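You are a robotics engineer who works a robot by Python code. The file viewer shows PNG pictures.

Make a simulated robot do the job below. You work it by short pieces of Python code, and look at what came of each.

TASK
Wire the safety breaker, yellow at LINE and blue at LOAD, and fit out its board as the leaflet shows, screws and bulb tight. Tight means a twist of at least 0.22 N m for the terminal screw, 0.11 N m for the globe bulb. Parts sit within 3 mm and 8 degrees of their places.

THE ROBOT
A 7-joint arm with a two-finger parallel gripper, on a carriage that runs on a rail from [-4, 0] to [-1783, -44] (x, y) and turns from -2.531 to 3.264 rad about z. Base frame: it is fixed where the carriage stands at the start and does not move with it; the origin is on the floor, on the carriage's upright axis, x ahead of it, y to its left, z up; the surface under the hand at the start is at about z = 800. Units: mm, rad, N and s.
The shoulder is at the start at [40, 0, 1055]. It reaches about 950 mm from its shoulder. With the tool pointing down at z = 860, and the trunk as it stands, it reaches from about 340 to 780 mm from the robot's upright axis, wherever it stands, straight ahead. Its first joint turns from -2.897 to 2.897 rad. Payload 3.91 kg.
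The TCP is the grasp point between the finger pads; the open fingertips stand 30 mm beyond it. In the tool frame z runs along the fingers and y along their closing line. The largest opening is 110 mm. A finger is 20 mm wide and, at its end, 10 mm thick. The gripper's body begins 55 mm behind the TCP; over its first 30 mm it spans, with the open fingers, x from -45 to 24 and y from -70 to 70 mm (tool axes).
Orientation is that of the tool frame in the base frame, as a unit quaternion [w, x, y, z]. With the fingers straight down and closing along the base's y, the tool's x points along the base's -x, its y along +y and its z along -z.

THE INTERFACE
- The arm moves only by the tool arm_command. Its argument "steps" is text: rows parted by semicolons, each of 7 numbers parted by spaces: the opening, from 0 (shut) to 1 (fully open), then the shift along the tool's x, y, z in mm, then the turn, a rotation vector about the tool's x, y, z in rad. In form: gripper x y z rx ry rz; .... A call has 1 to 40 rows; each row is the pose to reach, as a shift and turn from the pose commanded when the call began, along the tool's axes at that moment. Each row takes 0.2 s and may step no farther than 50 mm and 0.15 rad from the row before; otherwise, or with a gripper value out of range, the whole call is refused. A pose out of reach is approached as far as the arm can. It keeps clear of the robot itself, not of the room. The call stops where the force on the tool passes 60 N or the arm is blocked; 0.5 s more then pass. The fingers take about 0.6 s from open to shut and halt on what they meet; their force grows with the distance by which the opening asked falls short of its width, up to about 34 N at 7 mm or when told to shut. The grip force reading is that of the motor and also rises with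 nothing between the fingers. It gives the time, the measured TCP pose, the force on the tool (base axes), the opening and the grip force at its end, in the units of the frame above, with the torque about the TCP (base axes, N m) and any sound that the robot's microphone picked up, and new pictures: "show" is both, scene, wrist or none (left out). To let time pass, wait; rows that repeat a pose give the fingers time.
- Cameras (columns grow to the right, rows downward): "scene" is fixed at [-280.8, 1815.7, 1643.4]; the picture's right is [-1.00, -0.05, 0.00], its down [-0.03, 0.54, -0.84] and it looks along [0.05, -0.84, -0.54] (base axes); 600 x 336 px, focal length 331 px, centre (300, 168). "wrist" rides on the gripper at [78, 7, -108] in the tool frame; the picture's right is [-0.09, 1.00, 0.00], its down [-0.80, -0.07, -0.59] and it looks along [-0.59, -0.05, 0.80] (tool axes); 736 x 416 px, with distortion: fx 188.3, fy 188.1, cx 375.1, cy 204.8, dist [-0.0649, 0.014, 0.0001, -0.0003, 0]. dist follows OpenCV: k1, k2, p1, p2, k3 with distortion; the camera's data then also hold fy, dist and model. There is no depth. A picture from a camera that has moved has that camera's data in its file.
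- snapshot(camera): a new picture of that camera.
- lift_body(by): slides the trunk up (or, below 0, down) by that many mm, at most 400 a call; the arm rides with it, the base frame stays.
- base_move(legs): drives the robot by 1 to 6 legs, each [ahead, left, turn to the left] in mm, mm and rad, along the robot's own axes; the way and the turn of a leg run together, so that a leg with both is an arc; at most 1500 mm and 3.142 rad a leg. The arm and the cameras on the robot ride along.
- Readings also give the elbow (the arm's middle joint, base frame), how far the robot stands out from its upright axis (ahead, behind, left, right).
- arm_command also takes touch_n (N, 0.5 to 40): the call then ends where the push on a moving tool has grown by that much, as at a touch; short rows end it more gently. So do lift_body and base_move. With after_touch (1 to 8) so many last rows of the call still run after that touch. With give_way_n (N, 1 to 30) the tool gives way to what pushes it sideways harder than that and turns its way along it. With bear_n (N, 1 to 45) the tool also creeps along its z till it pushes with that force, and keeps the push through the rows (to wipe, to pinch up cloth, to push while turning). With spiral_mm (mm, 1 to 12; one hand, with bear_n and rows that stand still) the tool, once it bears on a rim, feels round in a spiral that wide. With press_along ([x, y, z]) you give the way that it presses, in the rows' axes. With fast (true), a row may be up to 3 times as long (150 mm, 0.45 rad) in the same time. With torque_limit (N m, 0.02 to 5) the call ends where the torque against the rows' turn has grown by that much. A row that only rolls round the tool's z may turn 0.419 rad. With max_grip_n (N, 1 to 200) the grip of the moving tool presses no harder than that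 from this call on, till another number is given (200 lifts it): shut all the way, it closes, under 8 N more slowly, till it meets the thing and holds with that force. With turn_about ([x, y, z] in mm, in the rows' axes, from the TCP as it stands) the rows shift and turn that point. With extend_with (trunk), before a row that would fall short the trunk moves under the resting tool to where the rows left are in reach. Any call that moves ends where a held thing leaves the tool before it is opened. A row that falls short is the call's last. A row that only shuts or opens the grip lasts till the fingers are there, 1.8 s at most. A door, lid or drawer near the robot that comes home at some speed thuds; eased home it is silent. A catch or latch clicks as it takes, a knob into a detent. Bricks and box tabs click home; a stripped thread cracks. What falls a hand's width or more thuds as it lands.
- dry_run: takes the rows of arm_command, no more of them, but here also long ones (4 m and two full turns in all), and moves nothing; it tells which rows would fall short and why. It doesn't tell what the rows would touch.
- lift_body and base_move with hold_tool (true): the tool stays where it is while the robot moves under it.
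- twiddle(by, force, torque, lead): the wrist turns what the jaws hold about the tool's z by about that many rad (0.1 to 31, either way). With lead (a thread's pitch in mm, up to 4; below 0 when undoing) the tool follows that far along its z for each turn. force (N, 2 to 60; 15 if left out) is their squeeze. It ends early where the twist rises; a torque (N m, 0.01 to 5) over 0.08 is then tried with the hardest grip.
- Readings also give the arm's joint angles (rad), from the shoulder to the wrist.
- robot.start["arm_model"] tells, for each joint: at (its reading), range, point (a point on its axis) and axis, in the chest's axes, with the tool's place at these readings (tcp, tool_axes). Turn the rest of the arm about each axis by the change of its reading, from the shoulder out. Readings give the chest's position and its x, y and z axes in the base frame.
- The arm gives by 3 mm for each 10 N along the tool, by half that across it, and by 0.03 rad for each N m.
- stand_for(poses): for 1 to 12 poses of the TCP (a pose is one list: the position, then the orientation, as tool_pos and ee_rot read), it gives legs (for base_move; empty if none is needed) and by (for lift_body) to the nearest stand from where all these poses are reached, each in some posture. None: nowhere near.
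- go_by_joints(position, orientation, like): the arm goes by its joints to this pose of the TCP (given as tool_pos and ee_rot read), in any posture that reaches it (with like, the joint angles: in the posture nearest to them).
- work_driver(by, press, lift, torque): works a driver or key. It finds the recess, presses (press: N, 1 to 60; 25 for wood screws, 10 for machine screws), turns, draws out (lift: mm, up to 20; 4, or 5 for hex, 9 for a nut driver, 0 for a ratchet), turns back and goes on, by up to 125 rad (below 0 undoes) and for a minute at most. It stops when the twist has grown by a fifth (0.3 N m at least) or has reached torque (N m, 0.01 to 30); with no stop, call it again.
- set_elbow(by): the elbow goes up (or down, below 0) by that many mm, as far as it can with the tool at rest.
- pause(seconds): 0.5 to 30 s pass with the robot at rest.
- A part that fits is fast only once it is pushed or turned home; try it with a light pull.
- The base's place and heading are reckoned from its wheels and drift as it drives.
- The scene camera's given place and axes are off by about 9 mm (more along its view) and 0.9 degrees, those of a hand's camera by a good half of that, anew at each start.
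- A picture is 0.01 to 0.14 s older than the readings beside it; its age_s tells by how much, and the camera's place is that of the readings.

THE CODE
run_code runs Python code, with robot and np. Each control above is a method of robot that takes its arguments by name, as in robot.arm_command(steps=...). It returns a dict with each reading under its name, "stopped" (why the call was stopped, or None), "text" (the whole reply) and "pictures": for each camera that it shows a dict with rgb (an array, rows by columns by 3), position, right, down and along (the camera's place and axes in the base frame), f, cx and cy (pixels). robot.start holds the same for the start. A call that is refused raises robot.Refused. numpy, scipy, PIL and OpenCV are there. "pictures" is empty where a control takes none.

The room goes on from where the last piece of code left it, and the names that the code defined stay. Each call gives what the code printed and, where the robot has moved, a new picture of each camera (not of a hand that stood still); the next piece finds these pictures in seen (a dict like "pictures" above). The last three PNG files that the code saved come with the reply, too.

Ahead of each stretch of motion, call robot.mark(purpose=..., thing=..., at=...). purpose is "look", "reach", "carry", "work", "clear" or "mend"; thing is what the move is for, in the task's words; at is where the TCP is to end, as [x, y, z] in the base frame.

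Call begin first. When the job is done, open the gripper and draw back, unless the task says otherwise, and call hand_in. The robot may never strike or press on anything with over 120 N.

Request:
begin()

```text
The code runs in /workdir/runs/start0.
clock: 0.0
tool_pos: [429.0, 165.4, 1080.9]
ee_rot: [0.001, 0.0, 1.0, 0.0]
wrist_force: [0.5, -0.5, -0.9]
torque: [0.02, -0.01, 0.0]
gripper_width: 110.0
finger_force: 0.0
joint angles: [-0.209, 0.14, 0.209, 1.941, -0.033, 1.065, 0.433]
elbow: [127.1, 26.9, 1427.8]
trunk travel left (down, up): [-500.0, 90.0]
robot x, y, heading: [0.5, 1.1, -0.001]
stands out: [484.0, 1996.0, 272.0, 209.0]
chest position: [-0.5, 0.2, 1055.8]
chest axes: [[1.0, 0.0, 0.0], [0.0, 1.0, 0.0], [0.0, 0.0, 1.0]]
at 0 s; pictures: scene, wrist
```

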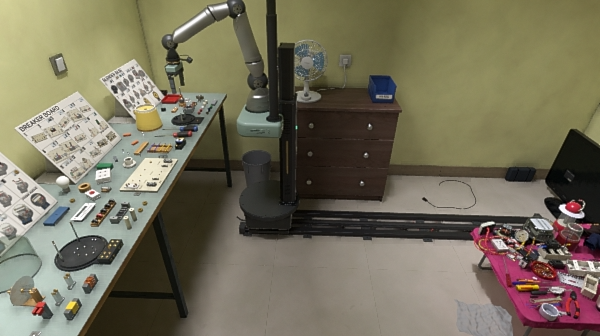

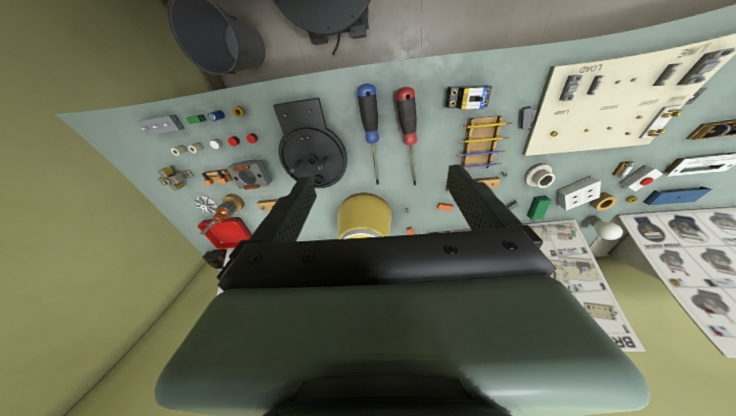

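```python
import numpy as np, cv2
from PIL import Image
s=robot.start
print({k:(v if k not in('pictures','text') else None) for k,v in s.items()})
for c,p in s['pictures'].items():
    print(c,{k:v for k,v in p.items() if k!='rgb'},p['rgb'].shape)
def up(img,box,sc,name):
    x0,y0,x1,y1=box
    im=Image.fromarray(img).crop(box).resize((int((x1-x0)*sc),int((y1-y0)*sc)),Image.LANCZOS); im.save(name)
up(s['pictures']['scene']['rgb'],(0,40,240,336),4,'a.png')
up(s['pictures']['wrist']['rgb'],(400,20,736,380),3.5,'b.png')
up(s['pictures']['wrist']['rgb'],(120,60,460,280),4,'c.png')
```

```text
{'stopped': None, 'text': None, 'clock': 0.0, 'tool_pos': [429.0, 165.4, 1080.9], 'ee_rot': [0.001, 0.0, 1.0, 0.0], 'wrist_force': [0.5, -0.5, -0.9], 'torque': [0.02, -0.01, 0.0], 'gripper_width': 110.0, 'finger_force': 0.0, 'joint angles': [-0.209, 0.14, 0.209, 1.941, -0.033, 1.065, 0.433], 'elbow': [127.1, 26.9, 1427.8], 'trunk travel left (down, up)': [-500.0, 90.0], 'robot x, y, heading': [0.5, 1.1, -0.001], 'stands out': [484.0, 1996.0, 272.0, 209.0], 'chest position': [-0.5, 0.2, 1055.8], 'chest axes': [[1.0, 0.0, 0.0], [0.0, 1.0, 0.0], [0.0, 0.0, 1.0]], 'pictures': None, 'arm_model': {'at': [-0.20961, 0.13998, 0.20909, 1.93993, -0.03334, 1.06483, 0.43267], 'range': [[-2.86234, 2.86234], [-1.46608, 2.05949], [-2.56563, 2.56563], [0.03491, 2.56563], [-2.86234, 2.86234], [-2.00713, 2.00713], [-3.00197, 3.00197]], 'point': [[40.0, 0.0, -160.0], [40.0, 0.0, 0.0], [55.6, 3.3, 112.9], [126.0, 26.3, 371.1], [234.7, 75.1, 348.3], [429.1, 164.9, 229.7], [429.1, 164.9, 159.7]], 'axis': [[0.0, 0.0, -1.0], [-0.2081, 0.9781, 0.0], [0.1365, 0.029, 0.9902], [-0.4046, 0.914, 0.029], [0.7941, 0.3668, -0.4846], [-0.4194, 0.9078, -0.0001], [0.0001, -0.0001, -1.0]], 'slides': [False, False, False,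 False, False, False, False], 'tcp': [429.1, 164.9, 24.7], 'tool_axes': [[-1.0, -0.0001, -0.0001], [-0.0001, 1.0, -0.0001], [0.0001, -0.0001, -1.0]]}}
scene {'position': array([-280.8, 1815.7, 1643.4]), 'right': array([-0.9985, -0.0545,  0.    ]), 'down': array([-0.0296,  0.5423, -0.8397]), 'along': array([ 0.0458, -0.8384, -0.5431]), 'f': 331.4, 'cx': 300.0, 'cy': 168.0, 'age_s': 0.038} (336, 600, 3)
wrist {'position': array([ 351.5,  171.6, 1188.2]), 'right': array([ 0.0884,  0.9961, -0.0014]), 'down': array([ 0.801 , -0.0702,  0.5946]), 'along': array([ 0.5921, -0.0536, -0.804 ]), 'f': 188.3, 'cx': 375.1, 'cy': 204.8, 'fy': 188.1, 'dist': array([-0.0649,  0.014 ,  0.0001, -0.0003,  0.    ]), 'model': 'radial', 'age_s': 0.022} (416, 736, 3)
at 0 s; pictures: a.png, b.png, c.png
```

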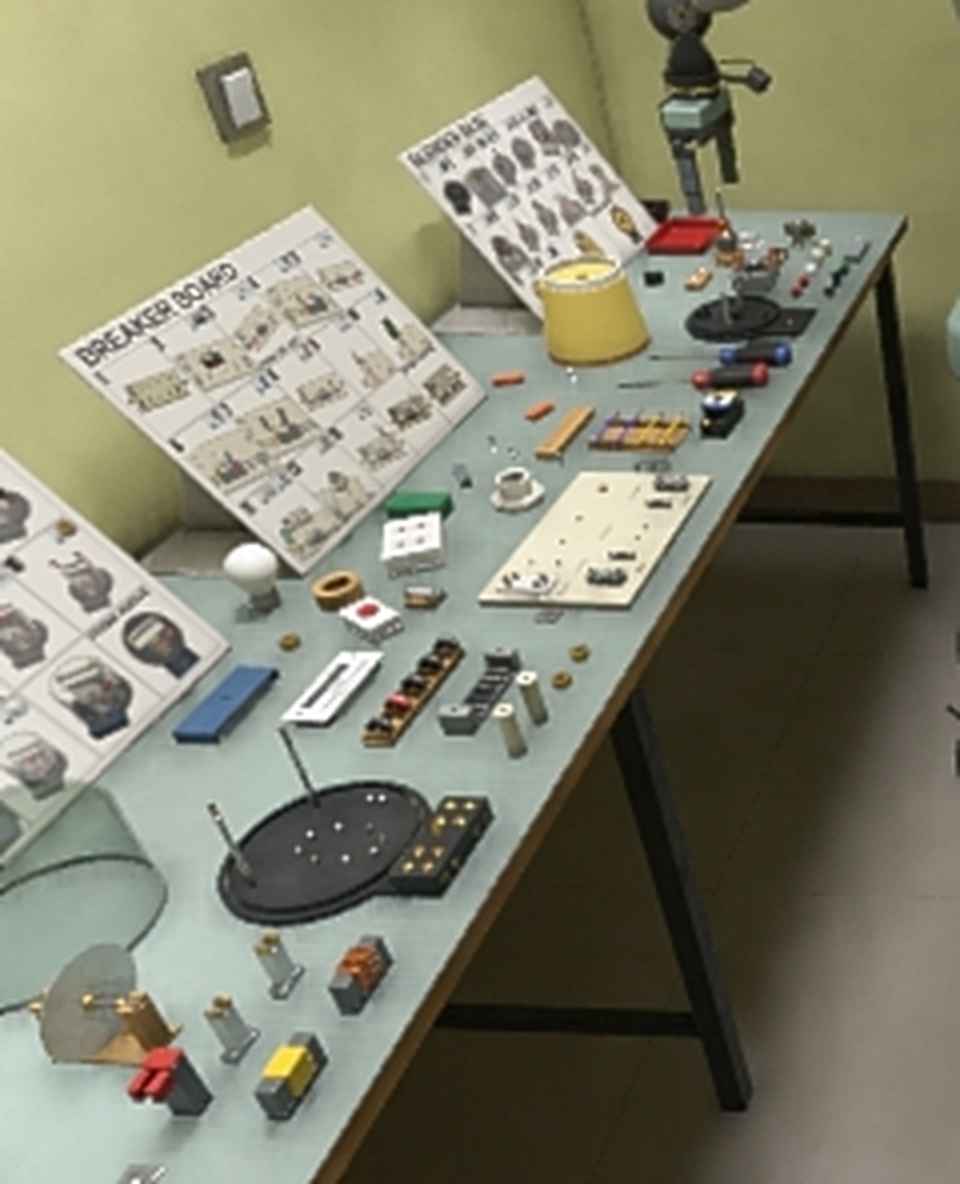

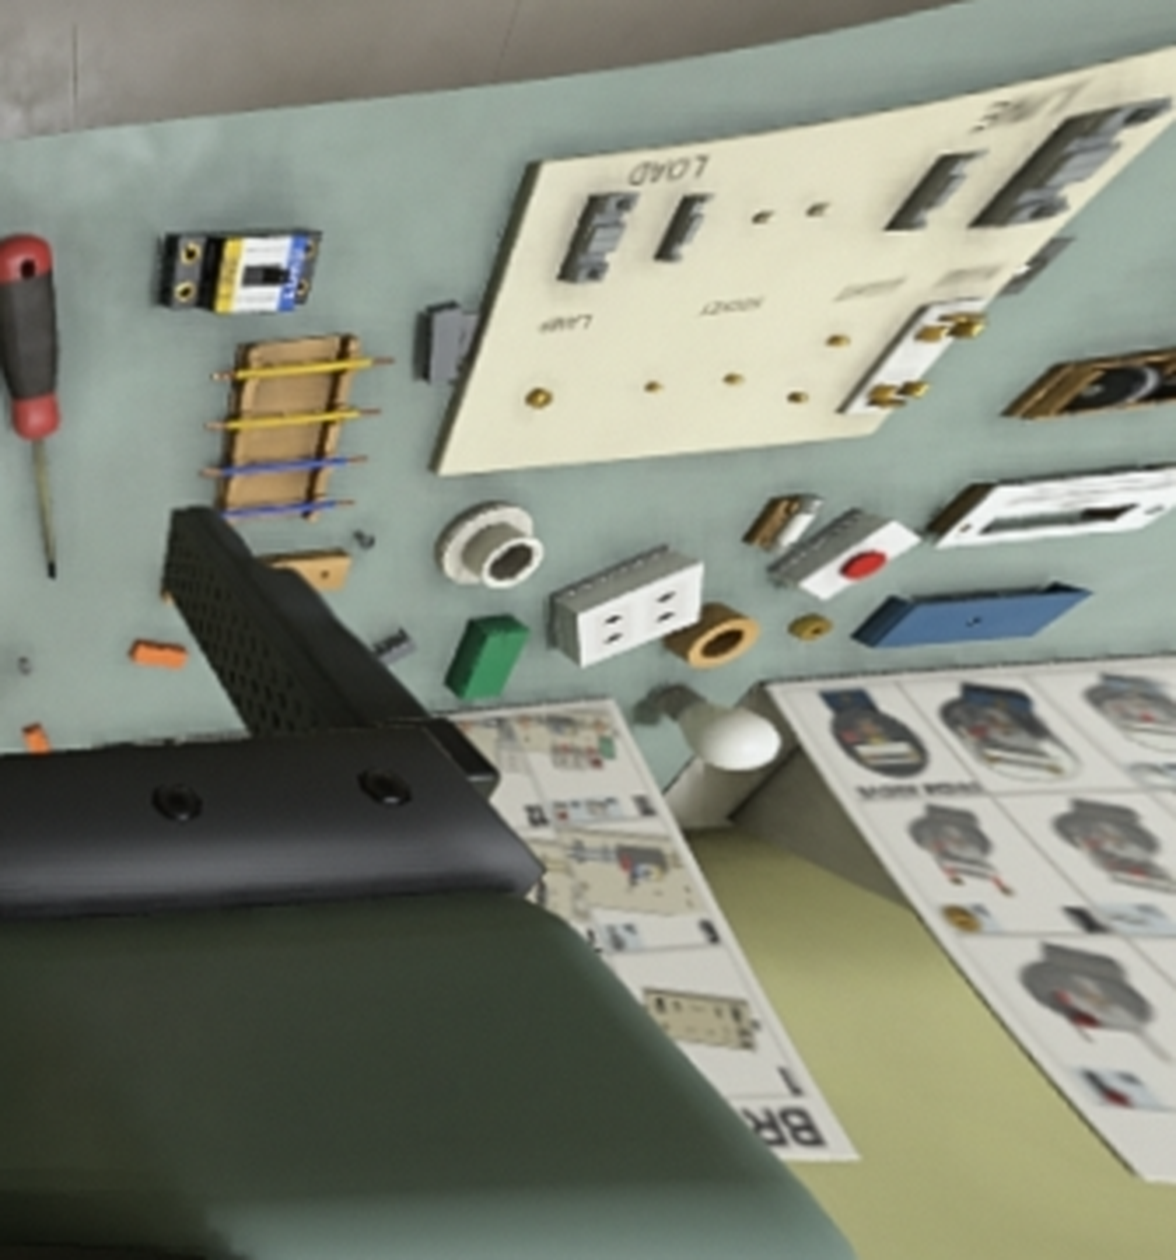

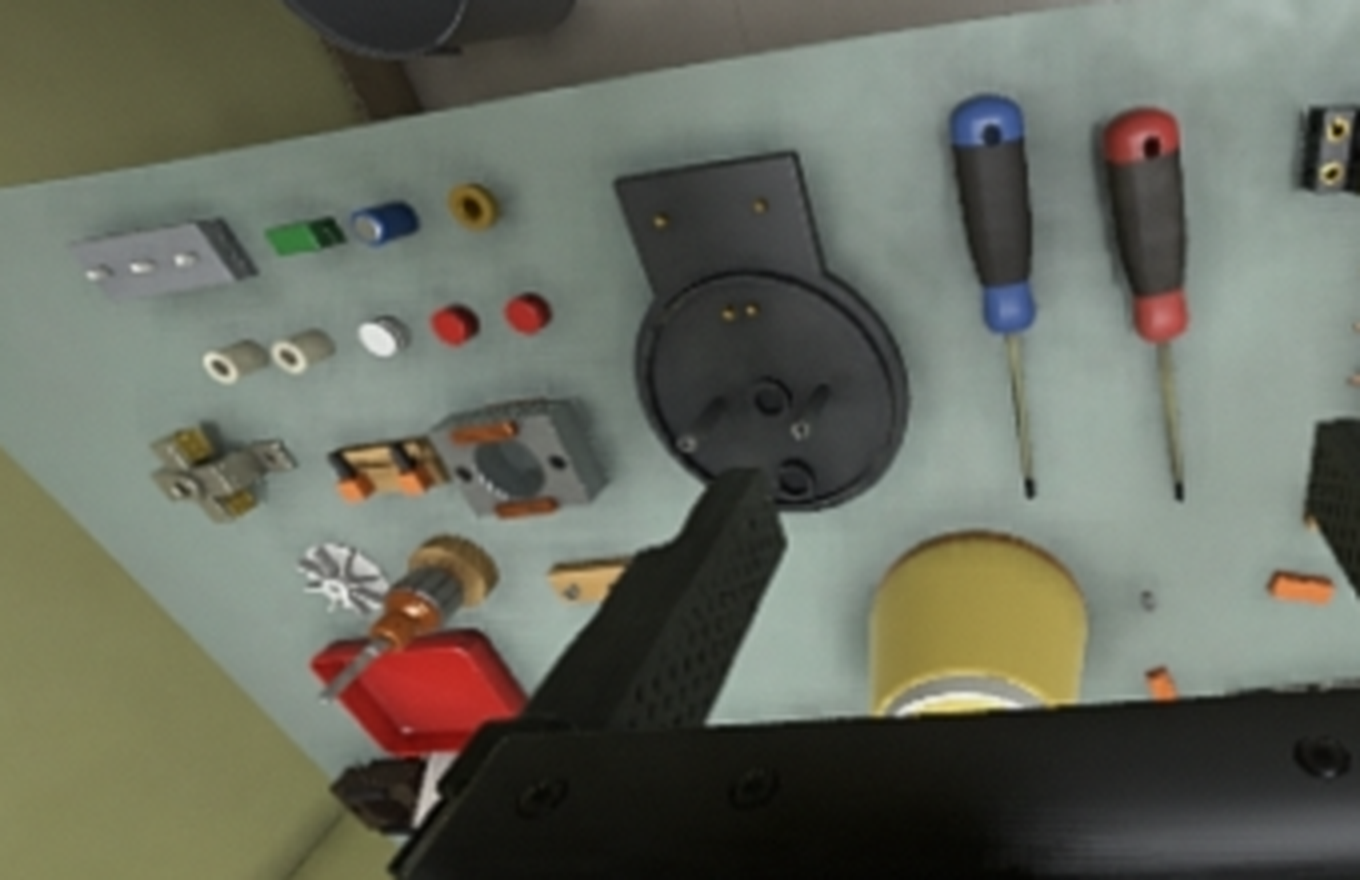

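```python
from scipy.spatial.transform import Rotation as Rot
import pickle,os
np.set_printoptions(precision=2,suppress=True,linewidth=160)
def camR(p): return np.array([p['right'],p['down'],p['along']],float)
def Kd(p):
    return np.array([[p['f'],0,p['cx']],[0,p.get('fy',p['f']),p['cy']],[0,0,1.]]), np.array(p.get('dist',np.zeros(5)),float)
def ray(p,u,v):
    K,d=Kd(p)
    xy=cv2.undistortPointsIter(np.array([[[u,v]]],float),K,d,None,None,(cv2.TERM_CRITERIA_COUNT|cv2.TERM_CRITERIA_EPS,100,1e-9))[0,0]
    r=camR(p).T@np.array([xy[0],xy[1],1.]); return r/np.linalg.norm(r)
def onz(p,u,v,z=800):
    r=ray(p,u,v); o=np.array(p['position'],float); return o+r*(z-o[2])/r[2]
def proj(p,P):
    P=np.asarray(P,float); c=(P-np.array(p['position']))@camR(p).T
    x=c[...,0]/c[...,2]; y=c[...,1]/c[...,2]; K,d=Kd(p); r2=x*x+y*y
    k=1+d[0]*r2+d[1]*r2*r2+d[4]*r2**3
    xd=x*k+2*d[2]*x*y+d[3]*(r2+2*x*x); yd=y*k+d[2]*(r2+2*y*y)+2*d[3]*x*y
    return np.stack([K[0,0]*xd+K[0,2],K[1,1]*yd+K[1,2]],-1)
def tri(obs):
    A=np.zeros((3,3));b=np.zeros(3)
    for p,u,v in obs:
        r=ray(p,u,v);M=np.eye(3)-np.outer(r,r);A+=M;b+=M@np.array(p['position'])
    X=np.linalg.solve(A,b)
    return X,[np.round(proj(p,X)-[u,v],1).tolist() for p,u,v in obs]
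S0=s['pictures']['scene'];W0=s['pictures']['wrist']
for n,(u,v) in dict(b1=(400+535/3.5,20+163/3.5),b2=(400+437/3.5,20+472/3.5),b3=(400+875/3.5,20+433/3.5),brk=(400+245/3.5,20+272/3.5),leafbl=(400+612/3.5,20+700/3.5),red=(120+1145/4,60+110/4),redtip=(120+1180/4,60+497/4),bulb=(400+660/3.5,20+705/3.5)).items(): print(n,onz(W0,u,v))
for n,(u,v) in dict(b1=(710/4,40+478/4),b2=(583/4,40+474/4),b3=(480/4,40+603/4),b4=(630/4,40+606/4),lbl=(303/4,40+573/4),lbr=(487/4,40+398/4)).items(): print(n,onz(S0,u,v))
print(tri([(W0,400+858/3.5,20+1158/3.5),(S0,60/4,40+352/4)]))
print(tri([(W0,400+612/3.5,20+700/3.5),(S0,303/4,40+573/4)]))
```

```text
b1 [366.38 480.06 800.  ]
b2 [528.96 489.   800.  ]
b3 [523.68 762.05 800.  ]
brk [407.1  342.39 800.  ]
leafbl [742.95 720.09 800.  ]
red [382.37 224.24 800.  ]
redtip [585.02 245.71 800.  ]
bulb [752.99 766.99 800.  ]
b1 [391.33 470.04 800.  ]
b2 [550.2  469.29 800.  ]
b3 [542.05 732.47 800.  ]
b4 [381.23 728.97 800.  ]
lbl [763.19 689.84 800.  ]
lbr [767.72 283.02 800.  ]
(array([ 885.59,  714.31, 1072.46]), [[1.4, 2.1], [0.5, 0.8]])
(array([739.8 , 710.55, 811.37]), [[0.7, 2.0], [1.3, 0.8]])
at 0 s; pictures: none, as the robot has not moved
```

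```python
up(S0['rgb'],(440,180,600,336),6,'a.png')
up(S0['rgb'],(220,20,420,260),4,'b.png')
def Q(R):
    q=Rot.from_matrix(R).as_quat(); return [q[3],q[0],q[1],q[2]]
def Rq(q): return Rot.from_quat([q[1],q[2],q[3],q[0]]).as_matrix()
R0=np.array([[-1,0,0],[0,1,0],[0,0,-1.]])
def Rz(a): return Rot.from_rotvec([0,0,a]).as_matrix()
print('bulb',tri([(W0,400+738/3.5,20+738/3.5),(S0,250/4,40+567/4)]))
print('redbtn',tri([(W0,400+862/3.5,20+565/3.5),(S0,367/4,40+610/4)]))
print('b1',tri([(W0,400+540/3.5,20+163/3.5),(S0,710/4,40+476/4)]))
print('b2',tri([(W0,400+441/3.5,20+472/3.5),(S0,583/4,40+472/4)]))
print('b3',tri([(W0,400+875/3.5,20+433/3.5),(S0,480/4,40+600/4)]))
print('holder',tri([(W0,400+512/3.5,20+560/3.5),(S0,514/4,40+476/4)]))
for P in [(400,590,860),(400,700,860),(480,650,860),(480,720,860),(600,560,830),(720,730,860)]:
    try:
        r=robot.stand_for(poses=[list(P)+Q(Rz(0.9)@R0)]); print(P,r['text'])
    except Exception as e: print(P,e)
```

```text
bulb (array([741.24, 767.45, 859.29]), [[0.9, 2.1], [1.3, 0.9]])
redbtn (array([612.2 , 792.46, 828.73]), [[1.1, 2.9], [1.7, 0.9]])
b1 (array([375.19, 480.59, 808.63]), [[0.5, 6.1], [2.1, 0.2]])
b2 (array([531.78, 487.04, 810.99]), [[0.7, 3.2], [1.5, 0.6]])
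b3 (array([523.89, 747.88, 813.25]), [[0.6, 2.6], [1.4, 0.6]])
holder (array([585.  , 539.06, 834.42]), [[0.8, 3.0], [1.5, 0.7]])
(400, 590, 860) legs: []
by: 0.0
(400, 700, 860) legs: None
by: None
(480, 650, 860) legs: None
by: None
(480, 720, 860) legs: None
by: None
(600, 560, 830) legs: None
by: None
(720, 730, 860) legs: None
by: None
at 0 s; pictures: scene, wrist, a.png, b.png
```

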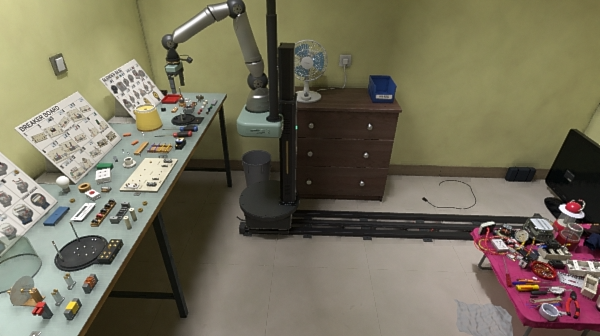

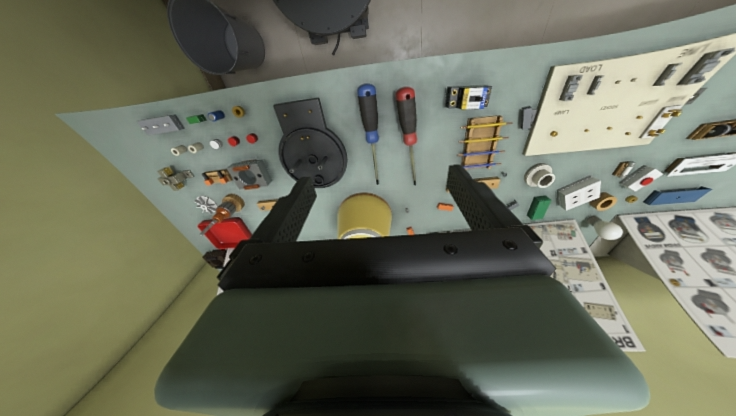

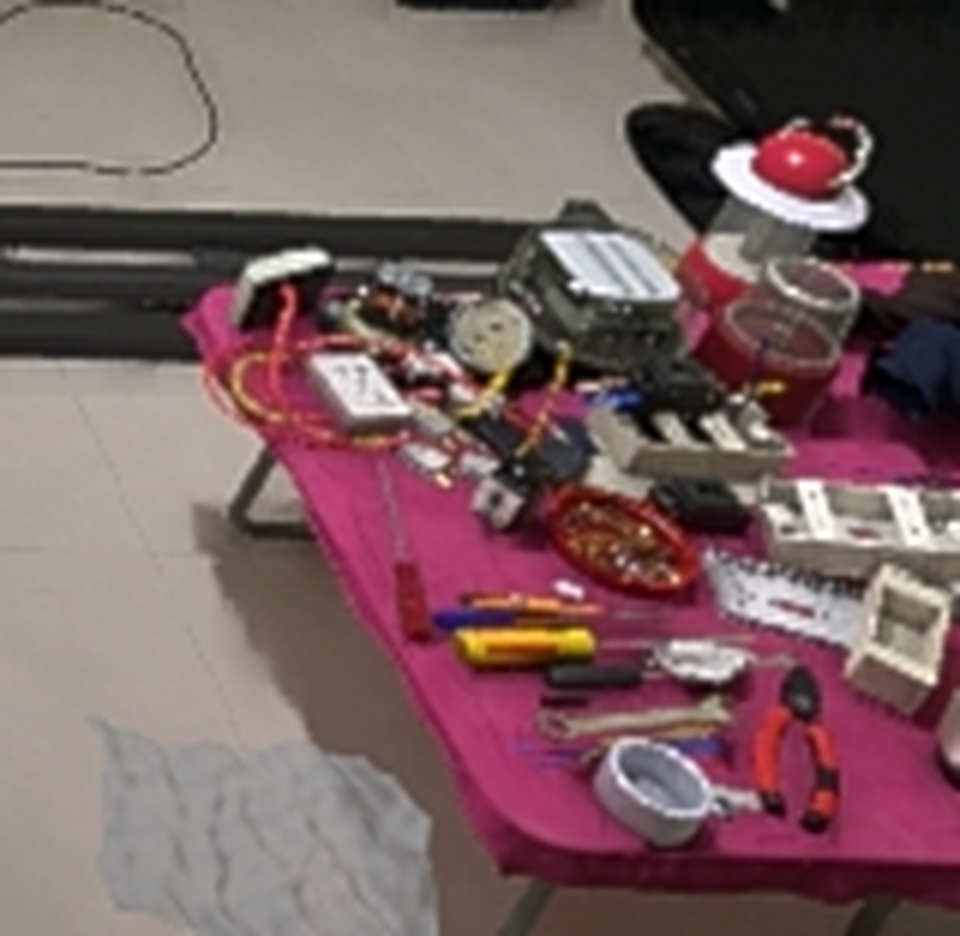

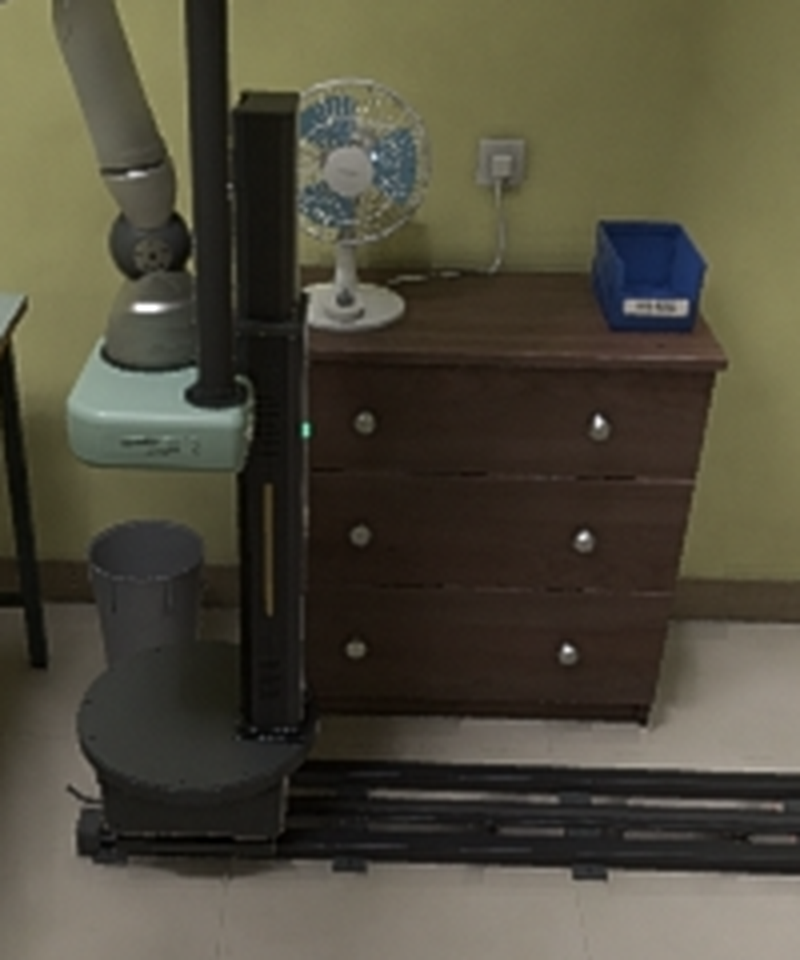

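```python
from scipy.optimize import least_squares
from scipy.spatial.transform import Slerp
AM=s['arm_model']; qat=np.array(AM['at']); JP=np.array(AM['point']); JA=np.array(AM['axis']); JA/=np.linalg.norm(JA,axis=1)[:,None]; JR=np.array(AM['range'])
def fk(q,chest=(0,0,1055.8),head=0,pts=False):
    R=np.eye(3);t=np.zeros(3);P=[]
    for i in range(7):
        P.append(R@JP[i]+t)
        Ri=Rot.from_rotvec(JA[i]*(q[i]-qat[i])).as_matrix(); t=t+R@(JP[i]-Ri@JP[i]); R=R@Ri
    p=R@np.array(AM['tcp'])+t; Rt=R@np.array(AM['tool_axes']).T
    H=Rz(head)
    if pts: return [H@x+chest for x in P+[p]]
    return H@p+np.array(chest),H@Rt
def ik(p,R,q0,chest,head):
    def f(q):
        a,b=fk(q,chest,head); return np.r_[a-p,200*Rot.from_matrix(b@R.T).as_rotvec(),0.05*(q-q0)]
    r=least_squares(f,np.clip(q0,JR[:,0]+1e-3,JR[:,1]-1e-3),bounds=(JR[:,0],JR[:,1])); return r.x,np.linalg.norm(r.fun[:6])
def Rt(yaw,pitch=0,az=None):
    # tool down, camera side toward -(cos yaw, sin yaw); then fingers lean by pitch toward azimuth az
    if az is None: az=yaw
    return Rot.from_rotvec(np.array([np.sin(az),-np.cos(az),0])*pitch).as_matrix()@Rz(yaw)@R0
class St: pass
st=St(); st.r=s; st.g=1.0; st.log=[]
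def upd(r):
    st.r=r; st.p=np.array(r['tool_pos'],float); st.R=Rq(r['ee_rot']); st.q=np.array(r['joint angles']); return r
upd(s); st.cp=st.p.copy(); st.cR=st.R.copy()
def rep(r=None):
    r=r or st.r
    print('t',r.get('clock'),'p',r['tool_pos'],'z',st.R[:,2].round(3).tolist(),'y',st.R[:,1].round(3).tolist(),'F',r['wrist_force'],'T',r.get('torque'),'w',r['gripper_width'],'gf',r['finger_force'],'q',r['joint angles'],'stop',r['stopped'])
    known={'stopped','text','clock','tool_pos','ee_rot','wrist_force','torque','gripper_width','finger_force','joint angles','elbow','trunk travel left (down, up)','robot x, y, heading','stands out','chest position','chest axes','pictures','arm_model'}
    ex={k:v for k,v in r.items() if k not in known}
    if ex: print('   ',ex)
def path(wps,g=None,step=45,rstep=0.14,blend=0):
    # wps: list of (p,R[,g]); gives list of (g,p,R)
    out=[];p0,Ra,g0=st.cp,st.cR,st.g
    for w in wps:
        p1=np.array(w[0],float);R1=w[1] if len(w)>1 and w[1] is not None else Ra;g1=w[2] if len(w)>2 and w[2] is not None else (g if g is not None else g0)
        stp=w[3] if len(w)>3 else step
        rv=Rot.from_matrix(R1@Ra.T).as_rotvec()
        n=int(max(1,np.ceil(np.linalg.norm(p1-p0)/stp),np.ceil(np.linalg.norm(rv)/rstep)))
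        for i in range(1,n+1):
            t=i/n; out.append((g1,p0+(p1-p0)*t,Rot.from_rotvec(rv*t).as_matrix()@Ra))
        p0,Ra,g0=p1,R1,g1
    return out
def rows(pl):
    o=[];prev=np.zeros(3)
    for g,p,R in pl:
        d=st.cR.T@(p-st.cp); rv=Rot.from_matrix(st.cR.T@R).as_rotvec()
        o.append('%.4f %.2f %.2f %.2f %.4f %.4f %.4f'%(g,*d,*rv))
    return '; '.join(o)
def dry(wps,**k):
    r=robot.dry_run(steps=rows(path(wps,**k)[:40])); print(r['text'])
PICS=[]
def keep(p,tag=''):
    p=dict(p);p['tag']=tag;p['tp']=st.p.copy();p['tR']=st.R.copy();PICS.append(p);return p
def run(pl,show='wrist',quiet=False,**kw):
    while pl:
        ch,pl=pl[:40],pl[40:]
        a=dict(kw)
        if show and not pl: a['show']=show
        r=upd(robot.arm_command(steps=rows(ch),**a))
        st.g=ch[-1][0]
        if r['stopped'] or any(k in kw for k in('bear_n','give_way_n','spiral_mm')) or np.linalg.norm(st.p-ch[-1][1])>6:
            st.cp,st.cR=st.p.copy(),st.R.copy()
        else: st.cp,st.cR=ch[-1][1].copy(),ch[-1][2].copy()
        if r['stopped']: break
    if 'wrist' in r['pictures']: st.W=keep(r['pictures']['wrist'])
    if not quiet: rep()
    return r
def go(wps,g=None,step=45,rstep=0.14,**kw): return run(path(wps,g,step,rstep),**kw)
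CAMT=np.array([78,7,-108.])
n_leaf=np.array([-0.88,0,0.47]);p_leaf=np.array([748,500,810.])
for th,yaw,cam in [(0.55,0.15,(640,500,1040)),(1.1,0.15,(650,500,1050)),(0.55,0.3,(640,500,1040)),(1.1,0.3,(660,500,1060))]:
    R=Rt(yaw,th);p=np.array(cam)-R@CAMT
    q,e=ik(p,R,st.q,(0,0,1055.8),0.9)
    tips=[p+R@np.array([0,y,30]) for y in(-65,65)]
    print(p,q,round(e,2),[(t-p_leaf)@n_leaf for t in tips],(np.array(cam)-p_leaf)@n_leaf)
```

```text
[762.61 511.45 988.7 ] [ 0.25  1.35 -0.19  0.2  -0.08  0.99  0.52] 34.6 [np.float64(36.91599634245461), np.float64(54.01171869743439)] 203.14
[ 781.2   512.75 1070.53] [ 0.17  1.25 -0.34  0.38 -0.42  0.62  0.87] 0.0 [np.float64(55.02485466477392), np.float64(72.1205770197536)] 199.04
[759.52 529.65 988.7 ] [ 0.26  1.35 -0.09  0.2  -0.1   0.95  0.37] 36.25 [np.float64(31.739002531820848), np.float64(65.54651417387812)] 203.14
[ 787.82  532.21 1080.53] [ 0.23  1.32 -0.2   0.2  -0.33  0.6   0.59] 3.6 [np.float64(46.32864103667751), np.float64(80.13615267873479)] 194.94
at 0 s; pictures: none, as the robot has not moved
```

```python
robot.mark(purpose='look',thing='leaflet and breaker board',at=[137,439,1081])
r=upd(robot.base_move(legs=[[0,0,0.9]])); print(r['text']); st.cp,st.cR=st.p.copy(),st.R.copy()
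```

```text
clock: 2.7
tool_pos: [143.0, 436.7, 1079.2]
ee_rot: [0.0, -0.43, 0.903, 0.0]
wrist_force: [-0.7, -0.3, -0.9]
torque: [-0.01, -0.01, -0.01]
gripper_width: 110.0
finger_force: 0.0
joint angles: [-0.209, 0.14, 0.209, 1.941, -0.033, 1.065, 0.433]
elbow: [61.2, 113.6, 1425.0]
trunk travel left (down, up): [-500.0, 90.0]
robot x, y, heading: [2.0, -0.1, 0.889]
stands out: [484.0, 1385.0, 1592.0, 233.0]
chest position: [-0.5, 0.2, 1055.8]
chest axes: [[0.631, 0.7758, 0.0], [-0.7758, 0.631, 0.0], [0.0, 0.0, 1.0]]
at 3 s; pictures: scene, wrist
```

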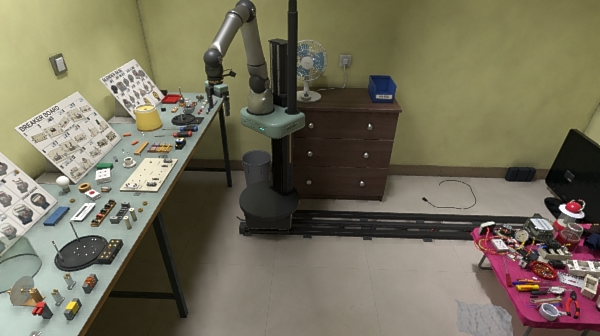

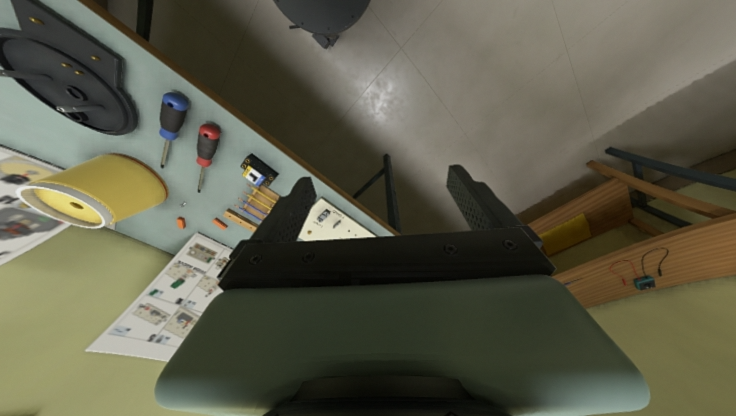

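```python
W1=keep(seen['wrist'],'afterturn'); HEAD=0.889; CH=(0,0,1055.8)
def chk(p,R,q0=None):
    q,e=ik(np.array(p,float),R,st.q if q0 is None else q0,st.r['chest position'],HEAD); print(np.round(p,1),q,'err',round(e,2)); return q
Ra=Rt(0.15,0.3);pa=np.array([520,540,960.])
chk(pa,Ra);print(pa+Ra@CAMT)
Rb=Rt(0.15,0.65);pb=np.array([612,455,1035])-Rb@CAMT
chk(pb,Rb)
dry([(pa,Ra),(pb,Rb)])
robot.mark(purpose='look',thing='breaker board',at=pa.tolist())
go([(pa,Ra)]);WA=st.W
def big(p,name='a.png',box=(0,0,736,260),sc=2.5,rot=True):
    im=Image.fromarray(p['rgb']).crop(box).resize((int((box[2]-box[0])*sc),int((box[3]-box[1])*sc)),Image.BICUBIC)
    (im.rotate(180) if rot else im).save(name)
big(WA)
```

```text
[520. 540. 960.] [-0.02  0.89 -0.11  1.1  -0.13  0.93  0.77] err 0.0
[ 413.72  531.02 1040.13]
[739.1 467.1 996.2] [ 0.24  1.15 -0.13  0.57 -0.22  0.85  0.58] err 0.0
every row is in reach
t 5.2 p [521.9, 541.0, 959.6] z [0.29, 0.042, -0.956] y [-0.151, 0.989, -0.002] F [0.2, -0.2, 1.2] T [-0.01, 0.02, 0.0] w 110.0 gf 0.0 q [-0.024, 0.897, -0.115, 1.086, -0.129, 0.939, 0.764] stop None
    {"joints allow a turn about the tool's z of": [2.618, -4.189]}
at 5 s; pictures: scene, wrist, a.png
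```

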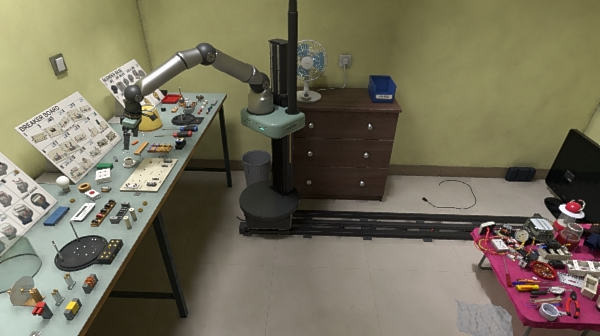

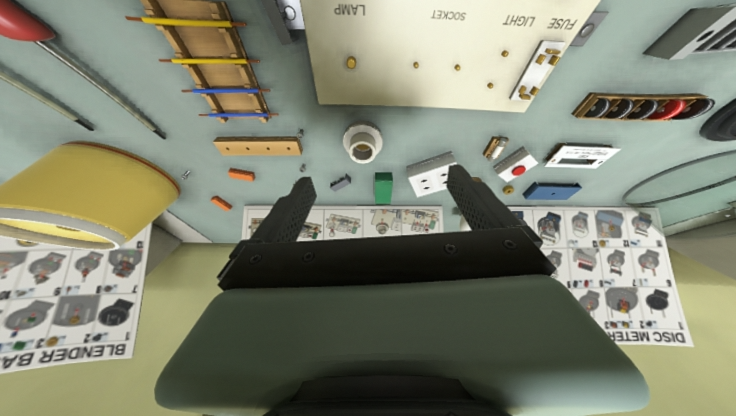

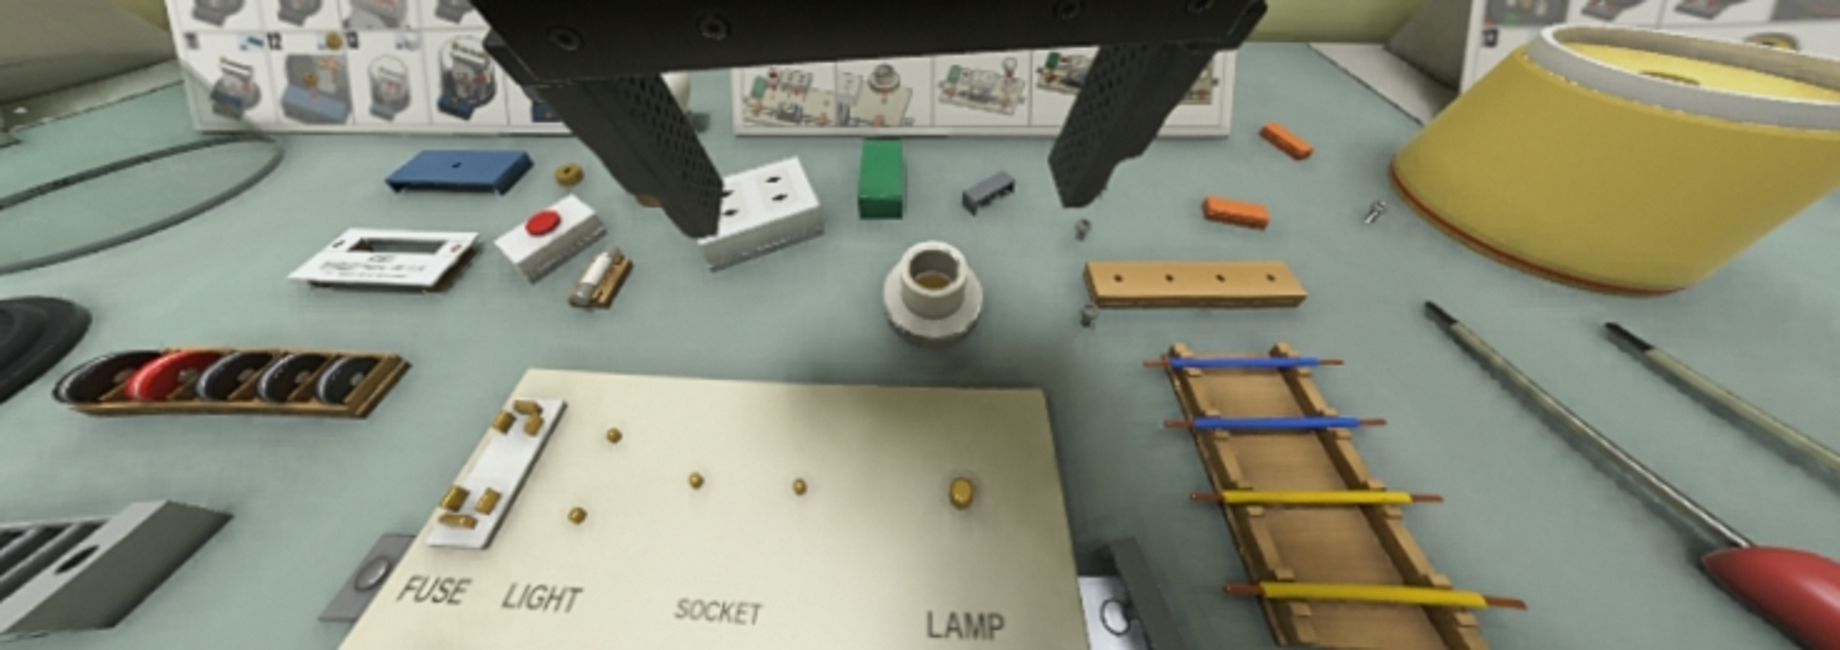

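```python
def ub(x,y,box=(0,0,736,260),sc=2.5): return (box[2]-x/sc-0.5, box[3]-y/sc-0.5)
print(onz(WA,*ub(735,137),805),onz(WA,*ub(1228,137),805))
robot.mark(purpose='look',thing='leaflet',at=pb.tolist())
go([(pb,Rb)]);WB=st.W
big(WB,box=(120,0,640,250),sc=3.5)
```

```text
[728.54 701.67 805.  ] [742.61 282.7  805.  ]
t 6.8 p [739.1, 468.6, 999.0] z [0.598, 0.092, -0.796] y [-0.15, 0.989, 0.002] F [-0.2, 0.2, 0.0] T [0.06, -0.02, -0.01] w 110.0 gf 0.0 q [0.229, 1.162, -0.171, 0.545, -0.171, 0.86, 0.562] stop None
    {"joints allow a turn about the tool's z of": [2.618, -3.665]}
at 7 s; pictures: scene, wrist, a.png
```

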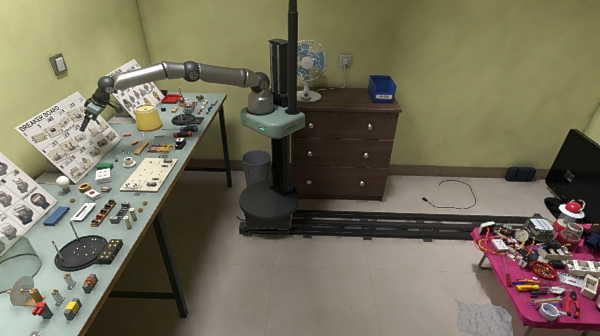

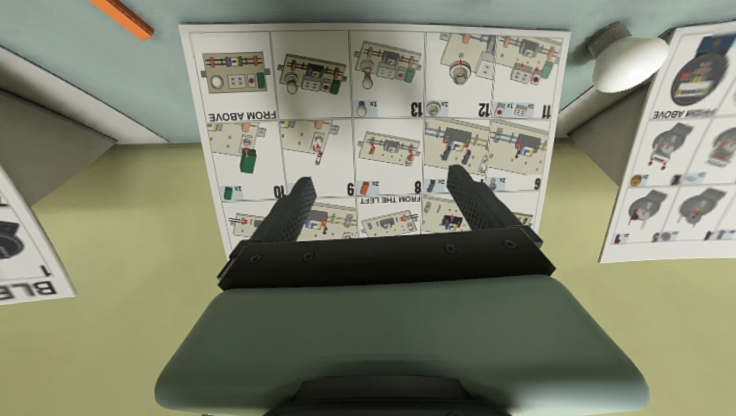

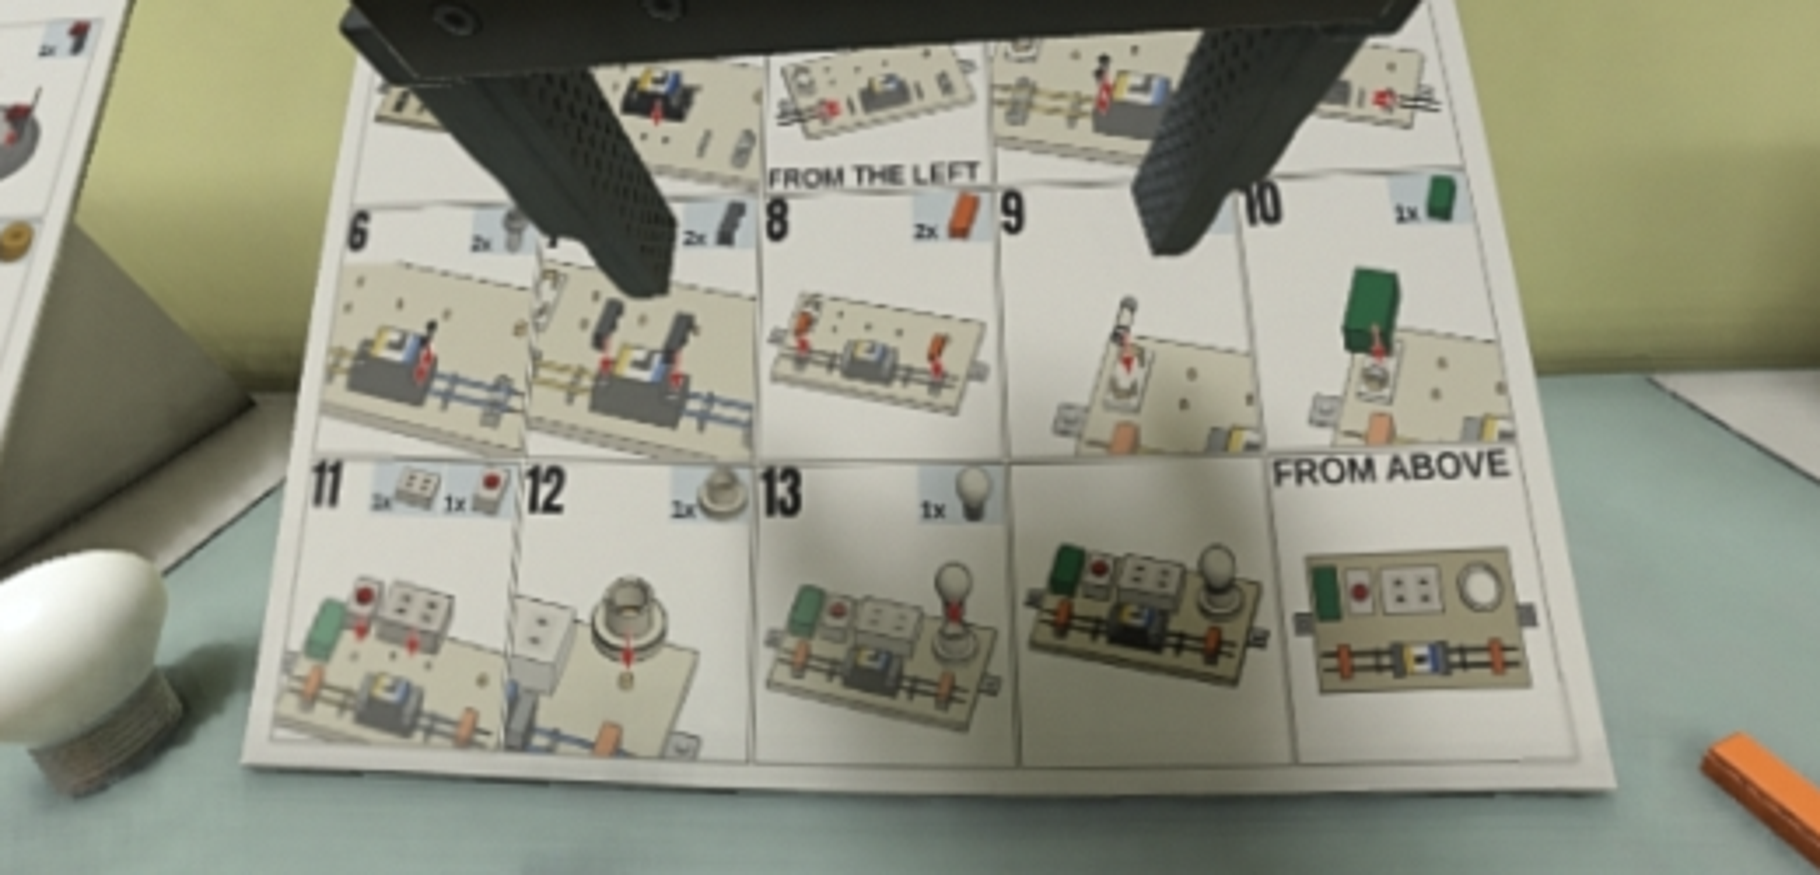

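```python
bB=dict(box=(120,0,640,250),sc=3.5)
BL,e=tri([(WA,*ub(735,137)),(WB,*ub(243,765,**bB)),(W0,400+612/3.5,20+700/3.5)]);print(BL,e)
BR,e=tri([(WA,*ub(1228,137)),(WB,*ub(1616,789,**bB))]);print(BR,e)
TL,e=tri([(W0,400+858/3.5,20+1158/3.5),(S0,60/4,40+352/4)]);print(TL,e)
TR,e=tri([(W1,85,350),(S0,310/4,40+206/4)]);print(TR,e)
ex=(BR-BL)/np.linalg.norm(BR-BL); ey=(TL-BL+TR-BR)/2; print(np.linalg.norm(ey)); ey-=ex*(ey@ex); ey/=np.linalg.norm(ey); nl=np.cross(ex,ey);print(ex,ey,nl)
Rc=Rt(0.08,1.2);pc=np.array([672,490,1048])-Rc@CAMT
chk(pc,Rc);print([(pc+Rc@np.array([0,y,30])-BL)@nl for y in(-65,65)],(pc+Rc@CAMT-BL)@nl)
for g,p,R in path([(pc,Rc)]): print([round((p+R@np.array([0,y,30])-BL)@nl) for y in(-65,65)])
dry([(pc,Rc)])
```

```text
[726.52 699.53 810.27] [[-0.1, 1.4], [0.6, 1.4], [-0.9, -1.5]]
[744.83 280.49 803.51] [[-0.3, 0.0], [0.6, 0.1]]
[ 885.59  714.31 1072.46] [[1.4, 2.1], [0.5, 0.8]]
[ 914.27  283.87 1062.9 ] [[-2.8, 1.9], [0.2, 0.6]]
308.3333402342462
[ 0.04 -1.   -0.02] [0.53 0.01 0.85] [-0.84 -0.05  0.53]
[ 801.1  493.3 1081.6] [ 0.19  1.34 -0.48  0.22 -0.41  0.65  0.96] err 0.0
[np.float64(60.28120040044722), np.float64(63.15789772548746)] 182.41429319247123
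[64, 72]
[62, 69]
[61, 65]
[60, 63]
every row is in reach
at 7 s; pictures: scene, wrist
```

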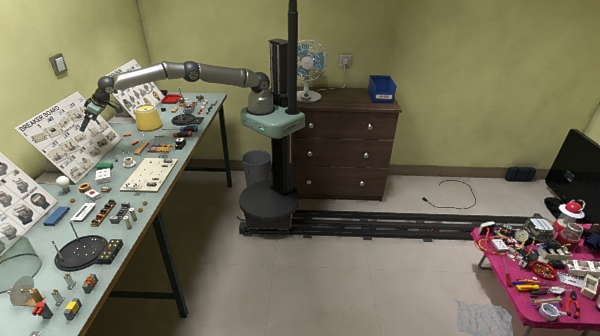

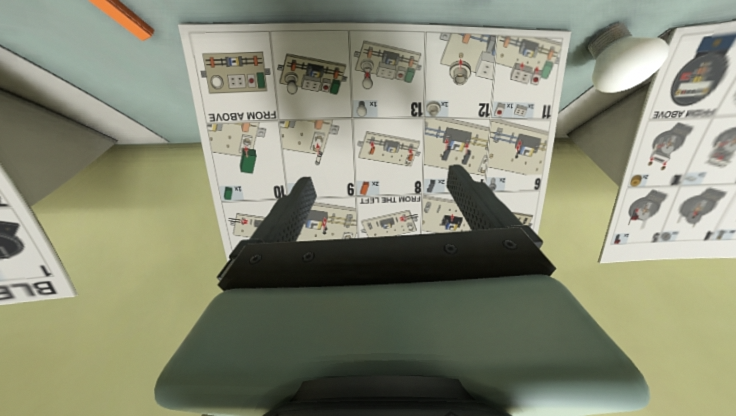

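```python
Rc=Rt(0.08,1.17);pc=np.array([686,475,1028])-Rc@CAMT
chk(pc,Rc);print([(pc+Rc@np.array([0,y,30])-BL)@nl for y in(-65,65)],(pc+Rc@CAMT-BL)@nl)
robot.mark(purpose='look',thing='leaflet',at=pc.tolist())
go([(pc,Rc)]);WC=st.W
def rect(p,O,ax,ay,w,h,sc,name=None):
    # picture of a plane: O top-left corner, ax to the right, ay downward
    u,v=np.meshgrid((np.arange(int(w*sc))+.5)/sc,(np.arange(int(h*sc))+.5)/sc)
    P=np.array(O,float)+u[...,None]*np.array(ax,float)+v[...,None]*np.array(ay,float)
    m=proj(p,P).astype(np.float32)
    im=cv2.remap(p['rgb'],m[...,0],m[...,1],cv2.INTER_LANCZOS4)
    if name: Image.fromarray(im).save(name)
    return im
rect(WC,BL+ey*280,ex,-ey,215,170,7,'a.png');rect(WC,BL+ey*280+ex*205,ex,-ey,215,170,7,'b.png')
rect(WB,BL+ey*185,ex,-ey,420,185,4.5,'c.png');
```

```text
[ 816.   478.4 1057.7] [ 0.23  1.37 -0.42  0.2  -0.42  0.63  0.93] err 2.33
[np.float64(35.437773091775455), np.float64(38.314470416815695)] 160.6027895918219
t 8.1 p [809.8, 477.2, 1053.3] z [0.899, 0.076, -0.431] y [-0.084, 0.996, 0.002] F [0.8, 0.0, 0.3] T [0.01, -0.01, 0.01] w 110.0 gf 0.1 q [0.237, 1.389, -0.408, 0.148, -0.353, 0.691, 0.862] stop None
    {'out of reach, approached as far as the arm can': 'row 4 (row 4: the arm is stretched; short by 9.0 mm and 0.035 rad)', "joints allow a turn about the tool's z of": [2.094, -4.014]}
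at 8 s; pictures: scene, wrist, a.png, b.png, c.png
```

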